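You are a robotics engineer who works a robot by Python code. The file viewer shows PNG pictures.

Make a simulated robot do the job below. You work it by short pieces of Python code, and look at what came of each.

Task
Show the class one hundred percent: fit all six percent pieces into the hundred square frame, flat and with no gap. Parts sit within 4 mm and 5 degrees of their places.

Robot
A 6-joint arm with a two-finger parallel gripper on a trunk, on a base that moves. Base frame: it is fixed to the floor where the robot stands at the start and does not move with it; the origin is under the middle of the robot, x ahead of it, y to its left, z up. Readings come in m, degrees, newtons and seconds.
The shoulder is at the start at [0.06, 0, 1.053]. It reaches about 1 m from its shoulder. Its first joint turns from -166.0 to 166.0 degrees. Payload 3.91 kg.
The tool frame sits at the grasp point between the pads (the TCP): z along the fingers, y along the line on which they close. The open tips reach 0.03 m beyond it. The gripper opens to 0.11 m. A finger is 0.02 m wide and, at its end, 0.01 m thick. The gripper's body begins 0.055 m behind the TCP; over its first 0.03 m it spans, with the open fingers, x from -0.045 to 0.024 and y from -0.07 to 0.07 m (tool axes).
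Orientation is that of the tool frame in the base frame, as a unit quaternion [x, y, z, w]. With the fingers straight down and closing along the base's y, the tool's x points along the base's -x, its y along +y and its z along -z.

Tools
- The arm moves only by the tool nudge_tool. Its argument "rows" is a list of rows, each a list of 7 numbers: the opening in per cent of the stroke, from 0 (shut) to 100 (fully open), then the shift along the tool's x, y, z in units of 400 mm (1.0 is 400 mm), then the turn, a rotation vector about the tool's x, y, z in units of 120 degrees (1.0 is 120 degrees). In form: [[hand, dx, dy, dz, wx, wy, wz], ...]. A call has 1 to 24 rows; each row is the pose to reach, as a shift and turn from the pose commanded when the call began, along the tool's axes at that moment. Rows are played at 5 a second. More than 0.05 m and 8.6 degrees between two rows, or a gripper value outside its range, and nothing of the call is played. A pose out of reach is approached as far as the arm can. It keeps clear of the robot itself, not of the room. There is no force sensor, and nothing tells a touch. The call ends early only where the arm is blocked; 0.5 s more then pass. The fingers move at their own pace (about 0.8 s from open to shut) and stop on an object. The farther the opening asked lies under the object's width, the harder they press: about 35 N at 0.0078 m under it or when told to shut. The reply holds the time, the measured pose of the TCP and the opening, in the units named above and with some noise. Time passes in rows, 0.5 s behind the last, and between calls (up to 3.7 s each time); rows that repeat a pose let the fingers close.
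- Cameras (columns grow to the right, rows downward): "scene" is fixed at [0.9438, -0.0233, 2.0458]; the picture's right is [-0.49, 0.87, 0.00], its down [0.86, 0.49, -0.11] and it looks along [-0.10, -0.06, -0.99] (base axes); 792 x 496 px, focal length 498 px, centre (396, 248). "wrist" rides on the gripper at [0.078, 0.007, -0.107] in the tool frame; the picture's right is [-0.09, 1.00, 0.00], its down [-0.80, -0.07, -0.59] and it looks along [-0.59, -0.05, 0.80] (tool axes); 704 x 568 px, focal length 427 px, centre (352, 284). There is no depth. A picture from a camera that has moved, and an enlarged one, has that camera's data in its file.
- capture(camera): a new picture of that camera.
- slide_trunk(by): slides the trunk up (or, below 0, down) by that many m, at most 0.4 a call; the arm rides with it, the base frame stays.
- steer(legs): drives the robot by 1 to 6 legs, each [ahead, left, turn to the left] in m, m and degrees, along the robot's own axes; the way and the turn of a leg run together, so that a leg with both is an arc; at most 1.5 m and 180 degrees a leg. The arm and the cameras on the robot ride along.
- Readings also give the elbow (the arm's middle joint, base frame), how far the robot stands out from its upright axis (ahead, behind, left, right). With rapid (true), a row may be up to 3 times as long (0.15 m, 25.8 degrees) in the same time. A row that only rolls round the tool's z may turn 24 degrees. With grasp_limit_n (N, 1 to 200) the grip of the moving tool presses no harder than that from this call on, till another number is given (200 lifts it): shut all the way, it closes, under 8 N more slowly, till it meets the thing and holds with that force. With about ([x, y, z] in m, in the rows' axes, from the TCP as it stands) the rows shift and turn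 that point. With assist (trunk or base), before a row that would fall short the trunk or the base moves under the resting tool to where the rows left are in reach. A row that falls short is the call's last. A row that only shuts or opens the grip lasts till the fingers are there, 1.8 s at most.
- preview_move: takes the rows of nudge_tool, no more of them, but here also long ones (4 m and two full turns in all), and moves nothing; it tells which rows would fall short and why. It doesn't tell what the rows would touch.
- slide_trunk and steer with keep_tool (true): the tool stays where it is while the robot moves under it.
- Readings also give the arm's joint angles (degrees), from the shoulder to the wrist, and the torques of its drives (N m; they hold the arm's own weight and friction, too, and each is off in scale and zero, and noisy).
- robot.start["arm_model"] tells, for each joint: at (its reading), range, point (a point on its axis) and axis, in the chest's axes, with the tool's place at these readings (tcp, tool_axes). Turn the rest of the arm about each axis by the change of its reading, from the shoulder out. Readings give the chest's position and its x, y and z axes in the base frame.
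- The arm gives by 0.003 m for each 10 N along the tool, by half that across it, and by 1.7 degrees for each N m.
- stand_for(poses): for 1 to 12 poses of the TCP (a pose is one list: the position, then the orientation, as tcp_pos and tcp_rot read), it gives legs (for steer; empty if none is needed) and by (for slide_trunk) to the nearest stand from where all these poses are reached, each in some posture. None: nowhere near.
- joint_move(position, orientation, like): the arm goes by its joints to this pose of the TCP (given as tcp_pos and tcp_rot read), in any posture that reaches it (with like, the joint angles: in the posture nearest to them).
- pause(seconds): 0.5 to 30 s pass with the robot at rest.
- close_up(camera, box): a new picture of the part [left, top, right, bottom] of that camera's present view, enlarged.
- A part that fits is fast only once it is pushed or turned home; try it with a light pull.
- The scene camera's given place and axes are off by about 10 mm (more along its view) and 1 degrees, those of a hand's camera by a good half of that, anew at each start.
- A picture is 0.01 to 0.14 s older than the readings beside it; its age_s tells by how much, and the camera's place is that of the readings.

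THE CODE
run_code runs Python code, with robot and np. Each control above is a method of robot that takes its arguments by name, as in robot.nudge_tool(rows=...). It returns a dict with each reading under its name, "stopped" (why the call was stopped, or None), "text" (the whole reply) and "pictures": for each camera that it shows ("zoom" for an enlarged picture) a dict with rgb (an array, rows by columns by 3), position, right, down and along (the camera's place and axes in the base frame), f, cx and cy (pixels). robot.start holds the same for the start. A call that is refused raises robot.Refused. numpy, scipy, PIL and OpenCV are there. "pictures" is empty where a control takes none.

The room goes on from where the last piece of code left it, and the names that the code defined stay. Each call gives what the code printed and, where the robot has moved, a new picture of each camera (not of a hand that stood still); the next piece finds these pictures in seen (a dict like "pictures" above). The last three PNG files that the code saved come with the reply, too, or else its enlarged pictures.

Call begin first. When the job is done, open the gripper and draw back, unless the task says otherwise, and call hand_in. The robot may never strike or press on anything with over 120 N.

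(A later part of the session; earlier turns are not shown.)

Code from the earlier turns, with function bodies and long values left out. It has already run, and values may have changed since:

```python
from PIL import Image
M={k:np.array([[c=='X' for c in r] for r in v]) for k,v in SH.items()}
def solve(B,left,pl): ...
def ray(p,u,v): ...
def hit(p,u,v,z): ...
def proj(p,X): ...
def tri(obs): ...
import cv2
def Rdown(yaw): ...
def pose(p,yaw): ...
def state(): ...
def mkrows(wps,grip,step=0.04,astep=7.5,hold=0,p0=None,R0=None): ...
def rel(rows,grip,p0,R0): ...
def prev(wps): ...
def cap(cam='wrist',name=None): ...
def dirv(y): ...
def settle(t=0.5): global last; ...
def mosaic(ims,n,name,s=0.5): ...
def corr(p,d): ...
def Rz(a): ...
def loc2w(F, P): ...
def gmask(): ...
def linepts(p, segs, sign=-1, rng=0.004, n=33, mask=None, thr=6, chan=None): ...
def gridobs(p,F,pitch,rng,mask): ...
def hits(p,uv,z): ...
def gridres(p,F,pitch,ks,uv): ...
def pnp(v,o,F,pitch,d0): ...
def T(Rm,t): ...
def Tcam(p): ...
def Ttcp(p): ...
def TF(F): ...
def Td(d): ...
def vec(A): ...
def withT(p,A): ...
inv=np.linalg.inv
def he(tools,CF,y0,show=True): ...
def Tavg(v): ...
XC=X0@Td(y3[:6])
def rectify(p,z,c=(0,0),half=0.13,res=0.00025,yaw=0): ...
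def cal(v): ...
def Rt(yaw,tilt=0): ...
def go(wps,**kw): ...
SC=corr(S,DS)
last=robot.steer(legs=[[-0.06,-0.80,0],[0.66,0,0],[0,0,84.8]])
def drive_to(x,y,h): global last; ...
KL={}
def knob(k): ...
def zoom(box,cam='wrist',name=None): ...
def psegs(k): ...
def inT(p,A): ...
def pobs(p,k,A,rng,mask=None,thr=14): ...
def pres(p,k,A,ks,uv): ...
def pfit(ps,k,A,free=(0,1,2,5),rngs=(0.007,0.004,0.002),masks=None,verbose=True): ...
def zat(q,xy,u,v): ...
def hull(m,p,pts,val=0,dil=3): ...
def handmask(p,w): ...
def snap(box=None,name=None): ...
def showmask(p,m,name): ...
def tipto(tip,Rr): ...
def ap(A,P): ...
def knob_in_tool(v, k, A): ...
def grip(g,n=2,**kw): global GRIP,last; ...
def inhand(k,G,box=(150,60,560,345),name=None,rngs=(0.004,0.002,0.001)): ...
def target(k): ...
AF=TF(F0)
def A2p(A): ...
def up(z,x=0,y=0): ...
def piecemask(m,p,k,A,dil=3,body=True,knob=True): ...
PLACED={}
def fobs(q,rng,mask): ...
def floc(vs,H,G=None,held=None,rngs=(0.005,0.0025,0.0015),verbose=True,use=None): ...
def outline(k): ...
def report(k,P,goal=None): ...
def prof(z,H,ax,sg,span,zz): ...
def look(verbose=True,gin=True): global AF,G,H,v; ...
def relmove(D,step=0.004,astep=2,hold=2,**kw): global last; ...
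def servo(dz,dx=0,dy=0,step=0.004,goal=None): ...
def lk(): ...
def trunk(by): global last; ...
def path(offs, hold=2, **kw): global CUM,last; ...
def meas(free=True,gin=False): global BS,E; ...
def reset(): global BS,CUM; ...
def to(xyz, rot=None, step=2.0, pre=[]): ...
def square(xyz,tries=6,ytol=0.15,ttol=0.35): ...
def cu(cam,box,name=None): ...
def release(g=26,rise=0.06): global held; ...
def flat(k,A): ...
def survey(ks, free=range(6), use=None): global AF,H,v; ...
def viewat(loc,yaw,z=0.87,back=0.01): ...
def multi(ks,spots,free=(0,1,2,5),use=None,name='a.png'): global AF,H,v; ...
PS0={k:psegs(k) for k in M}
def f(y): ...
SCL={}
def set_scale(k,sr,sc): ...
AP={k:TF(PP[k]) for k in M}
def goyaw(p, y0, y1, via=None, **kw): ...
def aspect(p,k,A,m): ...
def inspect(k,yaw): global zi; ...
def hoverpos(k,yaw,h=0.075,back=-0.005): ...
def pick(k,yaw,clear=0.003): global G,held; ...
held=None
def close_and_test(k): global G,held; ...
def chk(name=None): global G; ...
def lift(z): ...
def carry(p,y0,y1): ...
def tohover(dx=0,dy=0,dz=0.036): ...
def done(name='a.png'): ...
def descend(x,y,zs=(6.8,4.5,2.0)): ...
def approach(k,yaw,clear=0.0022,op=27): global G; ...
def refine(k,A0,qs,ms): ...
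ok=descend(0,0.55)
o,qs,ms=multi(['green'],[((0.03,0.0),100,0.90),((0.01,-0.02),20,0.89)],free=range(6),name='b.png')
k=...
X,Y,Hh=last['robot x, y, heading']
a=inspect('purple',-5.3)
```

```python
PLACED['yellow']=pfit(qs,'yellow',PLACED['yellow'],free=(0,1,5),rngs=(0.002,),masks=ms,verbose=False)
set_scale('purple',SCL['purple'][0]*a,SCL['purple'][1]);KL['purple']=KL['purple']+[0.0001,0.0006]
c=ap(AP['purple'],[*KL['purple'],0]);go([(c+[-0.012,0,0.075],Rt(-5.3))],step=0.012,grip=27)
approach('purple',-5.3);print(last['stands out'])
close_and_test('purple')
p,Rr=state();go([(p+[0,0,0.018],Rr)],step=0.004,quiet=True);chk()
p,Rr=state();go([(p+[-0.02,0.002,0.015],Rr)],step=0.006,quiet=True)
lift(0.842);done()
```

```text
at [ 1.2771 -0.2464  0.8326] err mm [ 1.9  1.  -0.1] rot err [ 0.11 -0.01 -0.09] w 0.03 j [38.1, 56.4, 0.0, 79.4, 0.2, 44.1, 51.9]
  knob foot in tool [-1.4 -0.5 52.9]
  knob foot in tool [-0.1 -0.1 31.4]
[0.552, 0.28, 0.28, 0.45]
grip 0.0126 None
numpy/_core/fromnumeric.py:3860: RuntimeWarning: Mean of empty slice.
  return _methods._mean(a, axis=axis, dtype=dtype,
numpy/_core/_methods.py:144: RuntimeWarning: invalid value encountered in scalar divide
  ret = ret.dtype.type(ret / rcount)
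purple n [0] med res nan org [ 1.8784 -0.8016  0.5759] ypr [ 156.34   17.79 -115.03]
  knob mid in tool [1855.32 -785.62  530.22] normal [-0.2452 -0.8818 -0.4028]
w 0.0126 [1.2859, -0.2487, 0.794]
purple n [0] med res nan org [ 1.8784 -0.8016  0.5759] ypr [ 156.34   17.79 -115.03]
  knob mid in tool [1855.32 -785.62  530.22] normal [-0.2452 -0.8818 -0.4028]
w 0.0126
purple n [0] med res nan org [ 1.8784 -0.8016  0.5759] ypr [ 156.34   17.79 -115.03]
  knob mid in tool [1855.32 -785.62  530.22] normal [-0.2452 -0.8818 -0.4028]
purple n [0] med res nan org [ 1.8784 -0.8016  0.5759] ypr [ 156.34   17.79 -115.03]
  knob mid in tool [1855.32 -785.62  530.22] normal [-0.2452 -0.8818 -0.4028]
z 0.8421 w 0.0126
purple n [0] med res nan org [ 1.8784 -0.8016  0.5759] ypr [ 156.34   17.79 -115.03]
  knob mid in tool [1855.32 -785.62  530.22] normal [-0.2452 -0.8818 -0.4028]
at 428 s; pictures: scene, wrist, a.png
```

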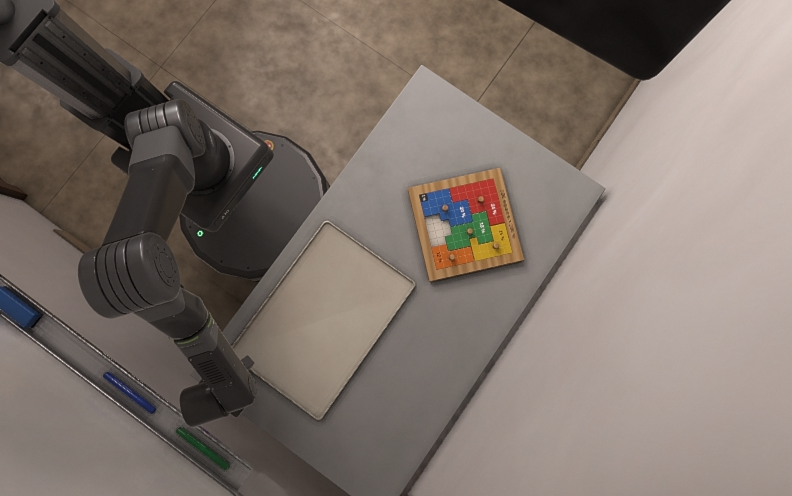

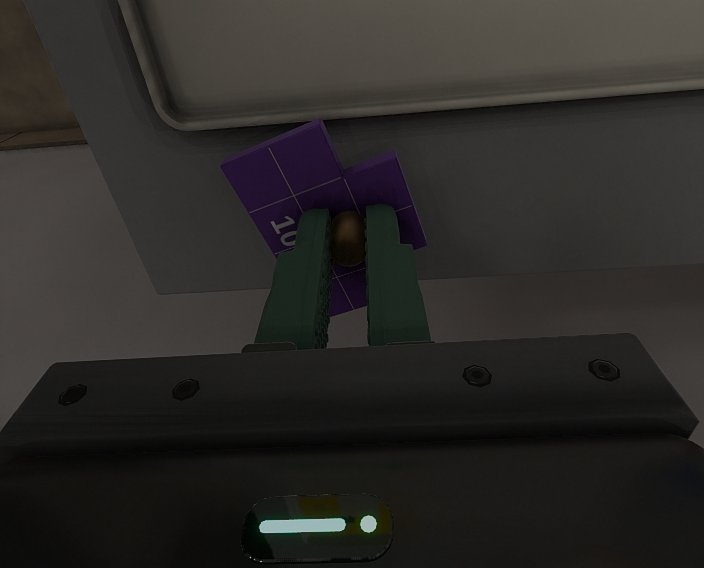

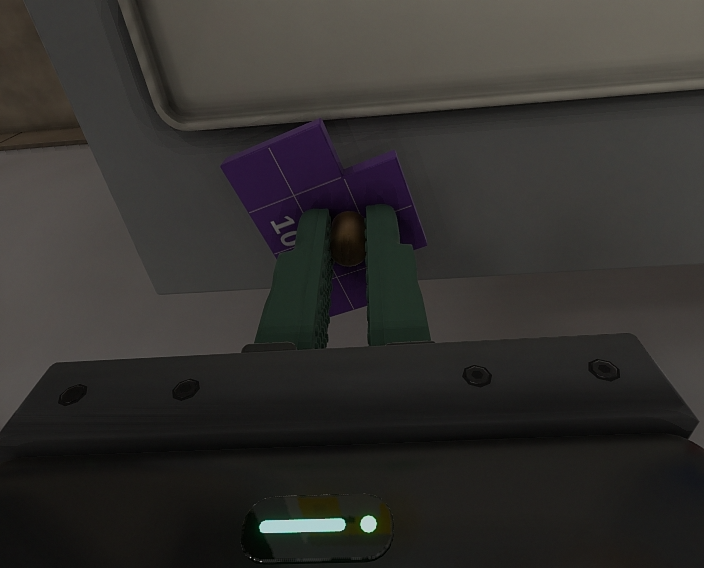

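```python
go([([1.15,-0.20,0.843],Rt(-5.3)),([0.95,-0.10,0.843],Rt(26))],step=0.02,astep=6);settle();print(last['grip_width'])
def handmask(p,w):
    q=withT(p,XC);m=np.ones(p['rgb'].shape[:2],np.uint8)
    for s in (-1,1):
        hull(m,q,[(x,s*(w/2+y)-0.0005,z) for x in(-.0102,.0102) for y,z in((-.0005,.0302),(.0108,.0302),(-.0005,.0),(.0115,.0))],dil=2)
        hull(m,q,[(x,s*(w/2+y)-0.0005,z) for x in(-.0105,.0105) for y,z in((-.0005,.012),(.0152,.012),(-.0005,-.055),(.018,-.055))],dil=2)
    b=np.array([(0,365),(45,350),(660,326),(704,345),(704,568),(0,568)],float)
    b=(b-[352,284])*p['f']/427.1+[p['cx'],p['cy']]
    cv2.fillPoly(m,[b.astype(np.int32)],0)
    return m
def psegs2(k):
    m=M[k];out=[]
    for r in range(m.shape[0]):
        for c in range(m.shape[1]):
            if not m[r,c]: continue
            for t in np.arange(0.15,0.86,0.1):
                if r+1<m.shape[0] and m[r+1,c]: out.append(((r+1)*.02,(c+t)*.02,0))
                if c+1<m.shape[1] and m[r,c+1]: out.append(((r+t)*.02,(c+1)*.02,1))
    return np.array(out)
PS0['purple']=psegs2('purple');set_scale('purple',*SCL['purple'])
Rg=Rt(-5.3).as_matrix().T@Rz(12.3);G0=T(Rg,np.array([0,-0.0004,0.0314])-Rg@[*KL['purple'],0])
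z=snap([200,100,480,326]);q=withT(z,XC)
G3=pfit([q],'purple',G0,free=(0,1,5),rngs=(0.003,0.0015,0.001),masks=[z['mask']]);print(ap(G3,[*KL['purple'],0])*1e3)
G6=pfit([q],'purple',G3,free=range(6),rngs=(0.001,0.001),masks=[z['mask']]);print(ap(G6,[*KL['purple'],0])*1e3,G6[:3,2])
im=z['rgb'].copy();im[z['mask']==0]=im[z['mask']==0]//2+np.array([60,0,0],np.uint8)
for u in pobs(q,'purple',G3,0.001,z['mask'])[1]: cv2.circle(im,(int(u[0]),int(u[1])),2,(0,255,0),-1)
for u in proj(q,ap(G6,outline('purple'))): cv2.circle(im,(int(u[0]),int(u[1])),2,(255,255,0),-1)
Image.fromarray(im).save('a.png')
```

```text
at [ 0.9498 -0.1016  0.8444] err mm [-0.2 -1.6  1.4] rot err [0.28 0.3  0.13] w 0.0126 j [-1.5, 51.9, 0.0, 87.9, 0.5, 39.9, 59.7]
0.0126
purple n [41] med res 0.006 org [ 0.0279 -0.0449  0.0314] ypr [ 162.31    0.   -180.  ]
[-0.05354664 -0.26345167 31.4       ]
purple n [41] med res 0.001 org [ 0.0279 -0.0449  0.0314] ypr [ 162.31   -0.05 -179.88]
[-0.02304941 -0.25496425 31.31967192] [-0.00147861 -0.00172502 -0.99999742]
at 434 s; pictures: scene, wrist, a.png
```

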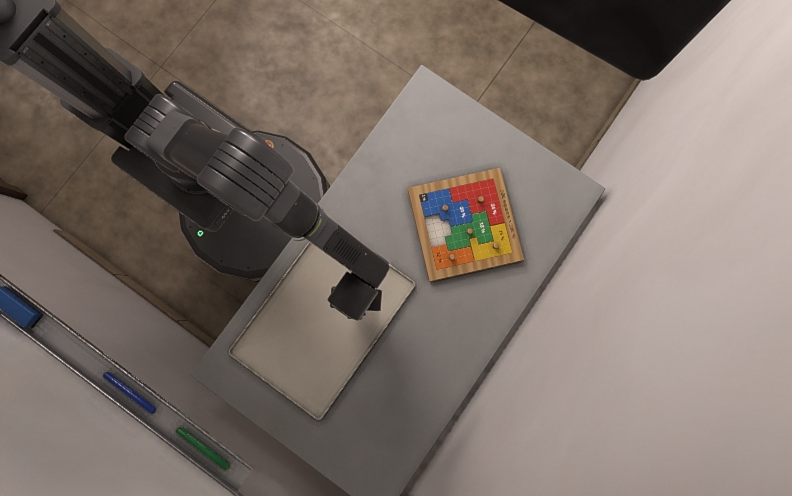

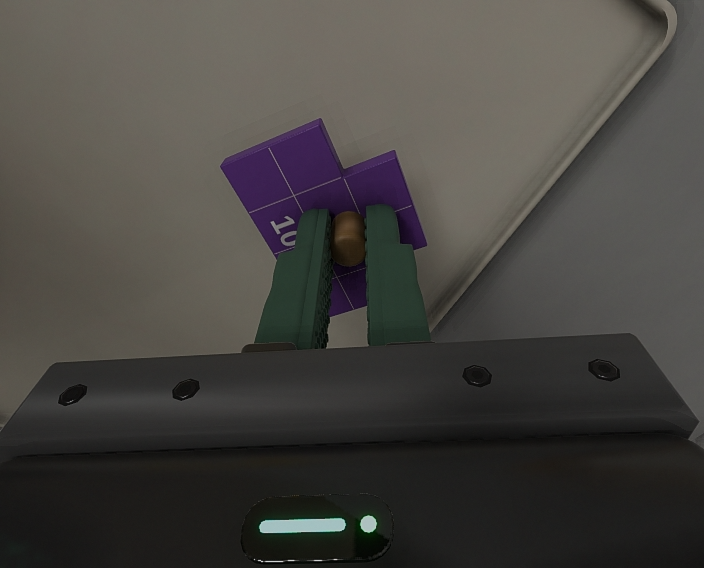

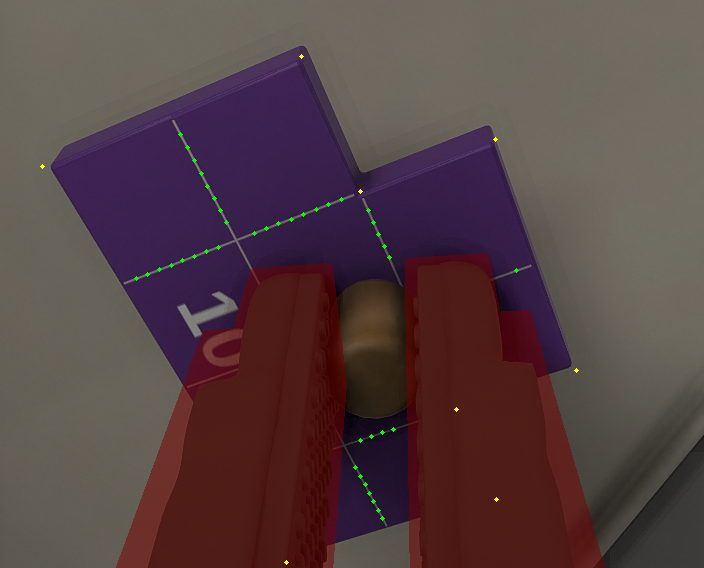

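```python
G=G6;BOX=(200,100,480,326)
def gfit():
    global G
    z=snap(list(BOX));G2=pfit([withT(z,XC)],held,G,free=range(6),rngs=(0.0015,0.001),masks=[z['mask']],verbose=False)
    d=vec(inv(G)@G2)
    if np.linalg.norm(d[:3])>0.002: raise RuntimeError('piece moved in hand? %s'%d)
    G=G2
def chk(name=None):
    settle()
    if last['grip_width']<0.011: raise RuntimeError('lost the piece')
    gfit();print('  knob foot',(ap(G,[*KL[held],0])*1e3).round(2),G[:3,2].round(4))
_look=look
def look(verbose=True,gin=True):
    if gin and held: gfit()
    return _look(verbose,False)
tohover(-0.35,0.1,0.04)
to([-0.35,0.1,27],[0,0,0],step=4);meas()
to([-0.35,0.1,18],[0,0,0],step=4);meas()
square([-0.35,0.1,12],ytol=0.12)
to([-0.35,0.1,10.5]);meas()
to([-0.35,0.1,9.6]);meas(gin=True)
done()
```

```text
at [ 0.6884 -0.0146  0.8414] err mm [-1.2  0.9 -0.3] rot err [0.05 0.07 0.32] w 0.0126 j [-27.2, 60.4, 0.0, 67.6, -0.2, 51.9, 86.5]
  knob foot [-0.02 -0.26 31.32] [-0.0015 -0.0012 -1.    ]
  floc n {'floor': 0, 'orange': 19, 'red': 5, 'blue': 55, 'yellow': 36, 'green': 57} med 0.016
  purple offset mm [ 0.02  1.38 40.06] rot [0.03 0.01 0.23] max corner xy 1.55 z range 40.03 40.08
  E [ 0.02  1.38 40.06  0.03  0.01  0.23] cmd [ 0.02  1.38 40.06] z 40.03..40.08
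  E [-0.1   0.18 26.12 -0.08  0.02 -0.26] cmd [-0.23  0.14 26.56] z 26.07..26.18
  E [ 1.12 -0.98 18.27 -0.08  0.03 -0.26] cmd [ 0.14 -0.26 18.09] z 18.23..18.34
  E [ 0.72 -0.81 11.41 -0.22  0.05  0.24] cmd [-0.08 -0.13 11.85] z 11.29..11.57
  E [ 0.1  -0.35 11.3   0.09 -0.07  0.11] cmd [-0.26  0.01 11.86] z 11.20..11.36
  E [-0.05 -0.2  10.26  0.09 -0.07  0.11] cmd [-0.3   0.05 10.46] z 10.16..10.32
  E [-0.2  -0.04  9.24  0.04 -0.05  0.1 ] cmd [-0.33  0.08  9.55] z 9.19..9.28
at 447 s; pictures: scene, wrist, a.png
```

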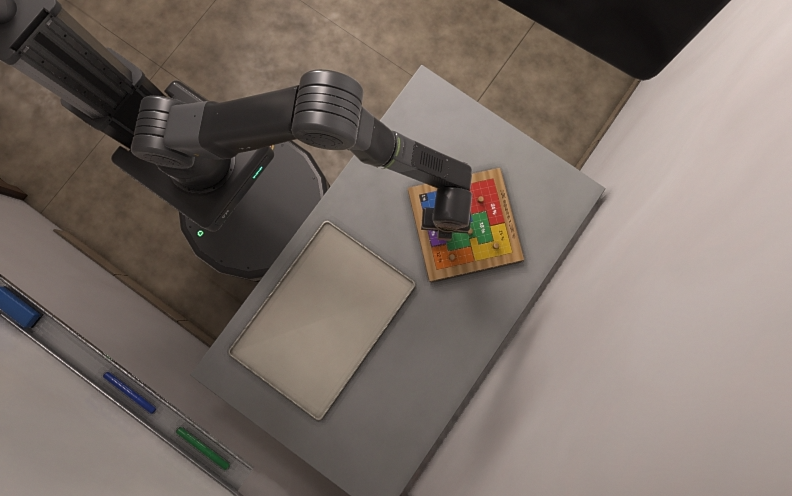

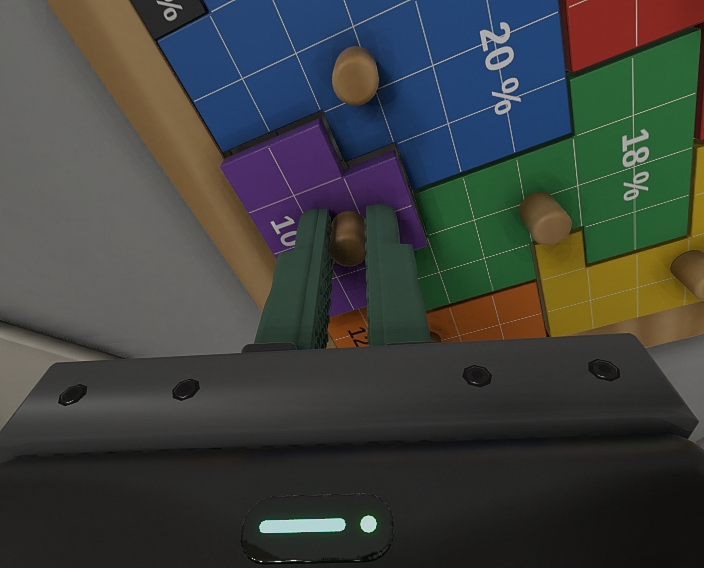

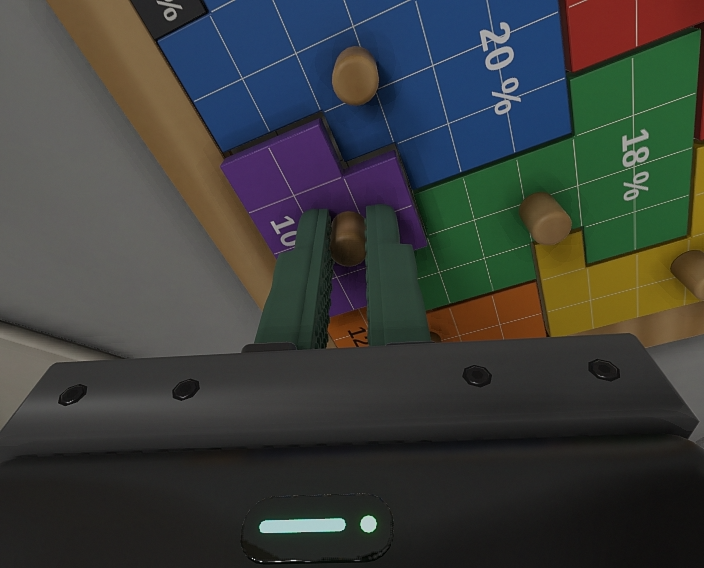

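```python
ok=descend(-0.45,0.15)
if ok:
    to([-0.3,0.1,-0.2],step=1);meas(False,True)
done()
```

```text
E [-0.7  -0.68  7.06  0.02 -0.05  0.09] cmd [-0.45  0.15  6.8 ] z 7.01..7.10
  E [-0.98 -0.39  4.91  0.01 -0.06  0.09] cmd [-0.45  0.15  4.5 ] z 4.86..4.96
  E [-0.17 -0.29  1.72  0.02 -0.06  0.09] cmd [-0.45  0.15  2.  ] z 1.67..1.77
  E [-0.61 -0.7   0.05 -0.03  0.04  0.09] cmd [-0.3  0.1 -0.2] z 0.01..0.09
at 453 s; pictures: scene, wrist, a.png
```

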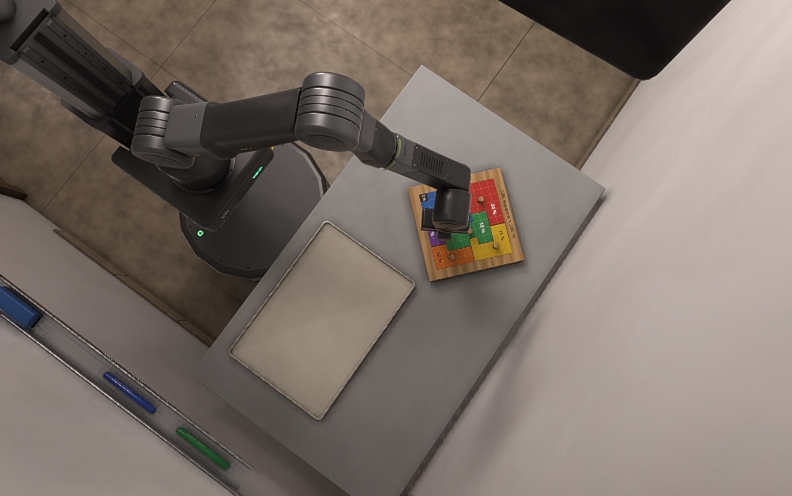

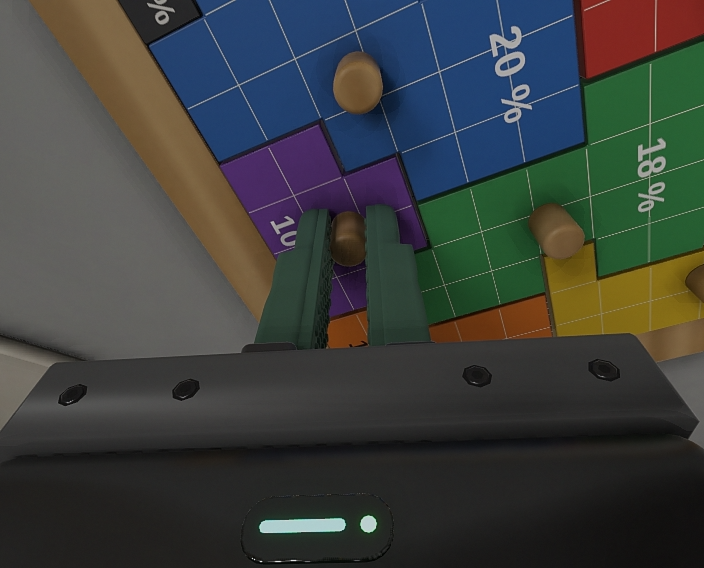

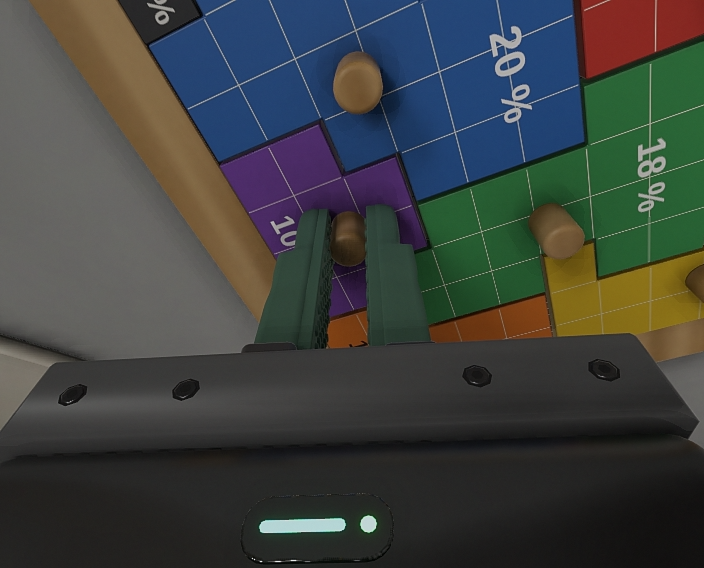

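```python
k=release(rise=0.08);PLACED[k]=flat(k,PLACED[k])
GRIP=100
o,qs,ms=multi(list(PLACED),[((0.0,-0.01),20,0.92),((0.0,0.0),100,0.92),((0.01,0.0),185,0.92)],free=range(6),use=['orange','red','blue','yellow','green'],name='b.png')
print('frame',AF[:3,3].round(4),np.degrees(vec(AF)[3:]).round(2))
goyaw([0.86,-0.25,1.02],185,85);settle(2)
zf=cu('scene',[395,160,540,290],'a.png')
```

```text
grip 0.0284 None
  floc n {'floor': 0, 'orange': 34, 'red': 38, 'blue': 78, 'yellow': 42, 'green': 65, 'purple': 0} med 0.021
  floc n {'floor': 0, 'orange': 35, 'red': 87, 'blue': 44, 'yellow': 41, 'green': 62, 'purple': 0} med 0.028
  floc n {'floor': 0, 'orange': 12, 'red': 89, 'blue': 64, 'yellow': 48, 'green': 63, 'purple': 0} med 0.03
orange n [33, 35, 12] med res 0.021 org [ 0.0407 -0.0008  0.008 ] ypr [-89.94   0.08  -0.01]
  orange offset mm [ 0.73 -0.74 -0.07] rot [0.08 0.01 0.06] max corner xy 0.78 z range -0.14 0.0
red n [39, 87, 90] med res 0.018 org [0.0192 0.1008 0.008 ] ypr [-180.      0.01   -0.02]
  red offset mm [-0.77  0.8   0.  ] rot [ 0.02 -0.01  0.  ] max corner xy 0.81 z range -0.03 0.04
blue n [78, 45, 64] med res 0.017 org [-0.1006 -0.1001  0.008 ] ypr [ 0.03 -0.05 -0.02]
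  blue offset mm [-0.66 -0.11  0.01] rot [-0.02 -0.05  0.03] max corner xy 0.69 z range -0.04 0.05
yellow n [42, 41, 48] med res 0.022 org [0.1007 0.1002 0.0081] ypr [-179.93    0.05   -0.05]
  yellow offset mm [0.77 0.18 0.07] rot [ 0.05 -0.05  0.07] max corner xy 0.84 z range -0.01 0.13
green n [65, 62, 63] med res 0.024 org [-0.02   -0.0601  0.008 ] ypr [-0.02 -0.02  0.01]
  green offset mm [-0.03 -0.13  0.01] rot [ 0.01 -0.02 -0.02] max corner xy 0.14 z range -0.01 0.03
purple n [66, 57, 78] med res 0.016 org [-0.0405 -0.1008  0.008 ] ypr [ 0.11 -0.05 -0.1 ]
  purple offset mm [-0.59 -0.7  -0.02] rot [-0.1  -0.05  0.11] max corner xy 0.78 z range -0.08 0.07
frame [0.6438 0.0334 0.7625] [-0.06  0.11 42.99]
at [ 0.8593 -0.2509  1.0184] err mm [-0.7 -0.9 -1.6] rot err [ 0.23 -0.25 -0.11] w 0.11 j [-15.2, 17.6, 0.0, 109.1, -0.3, 53.1, 15.2]
at 471 s; pictures: scene, wrist, b.png, a.png
```

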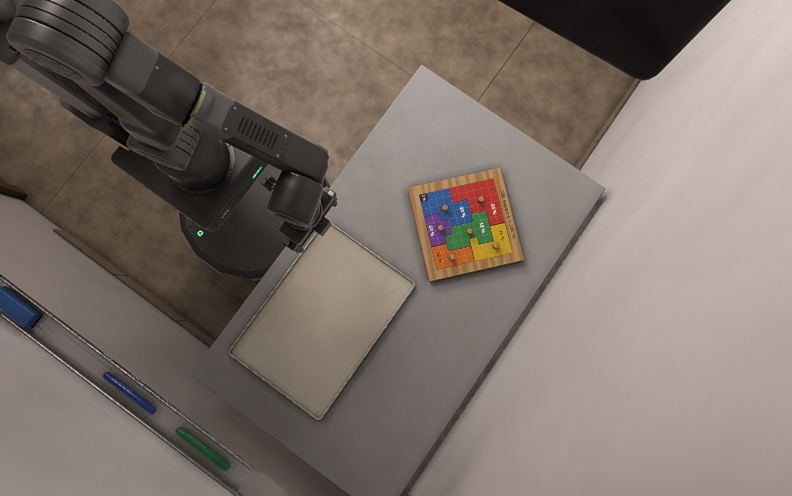

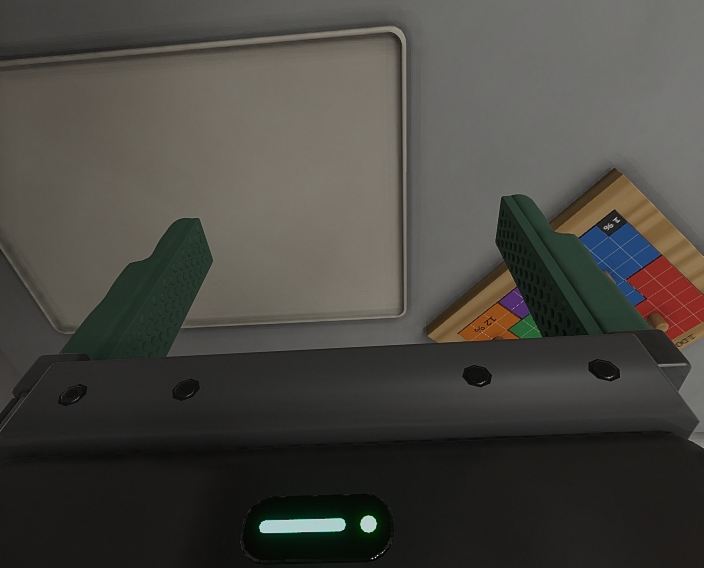

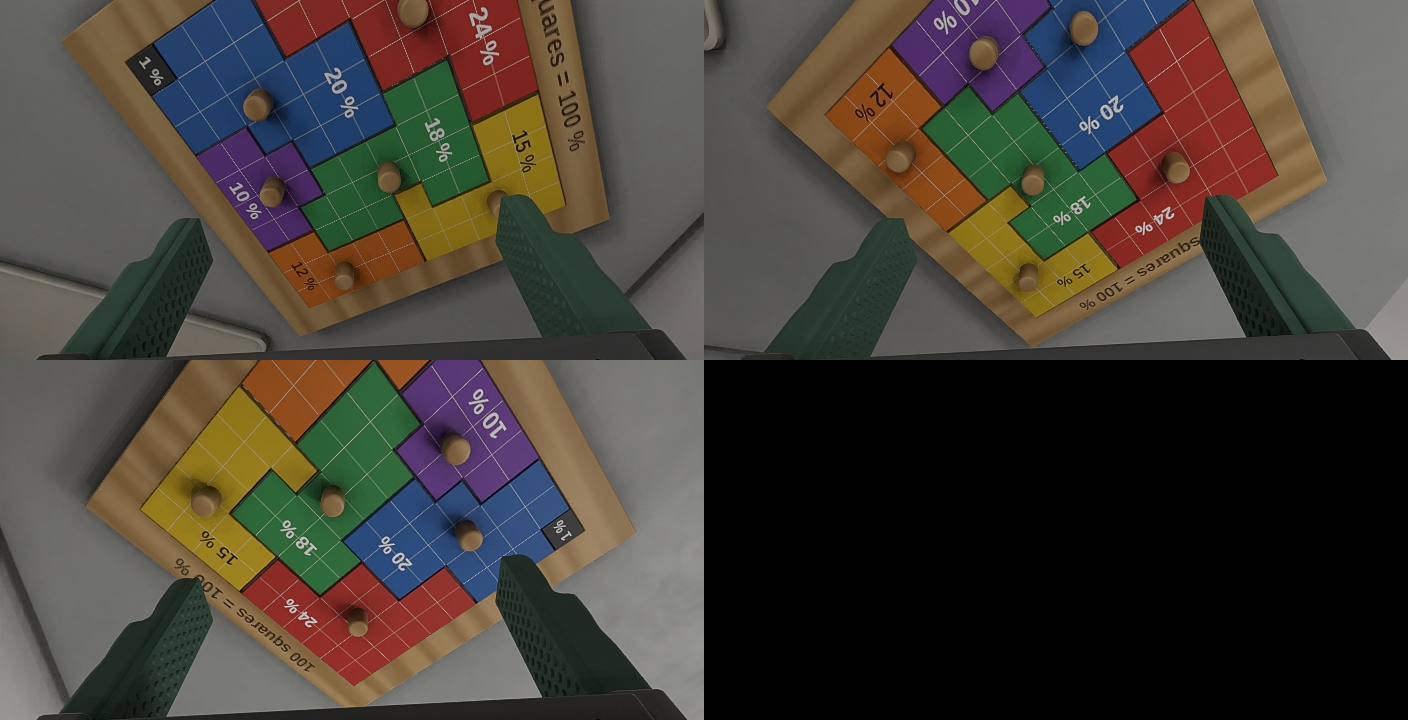

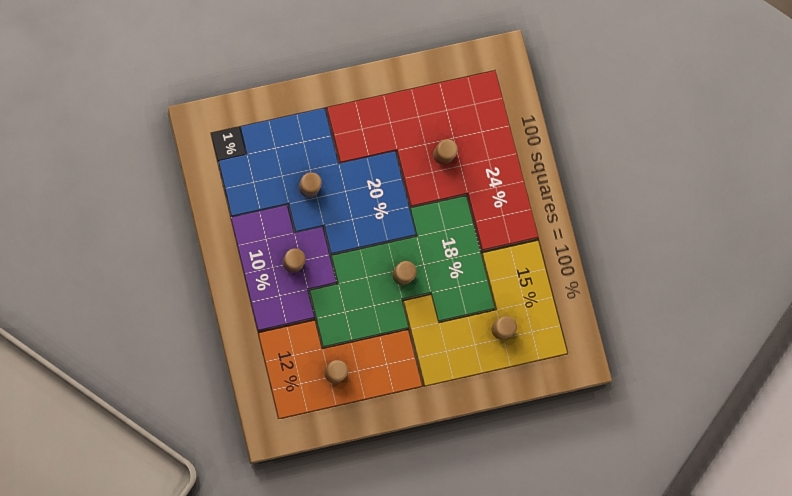

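Request:
hand_in()

```text
Handed in.
```

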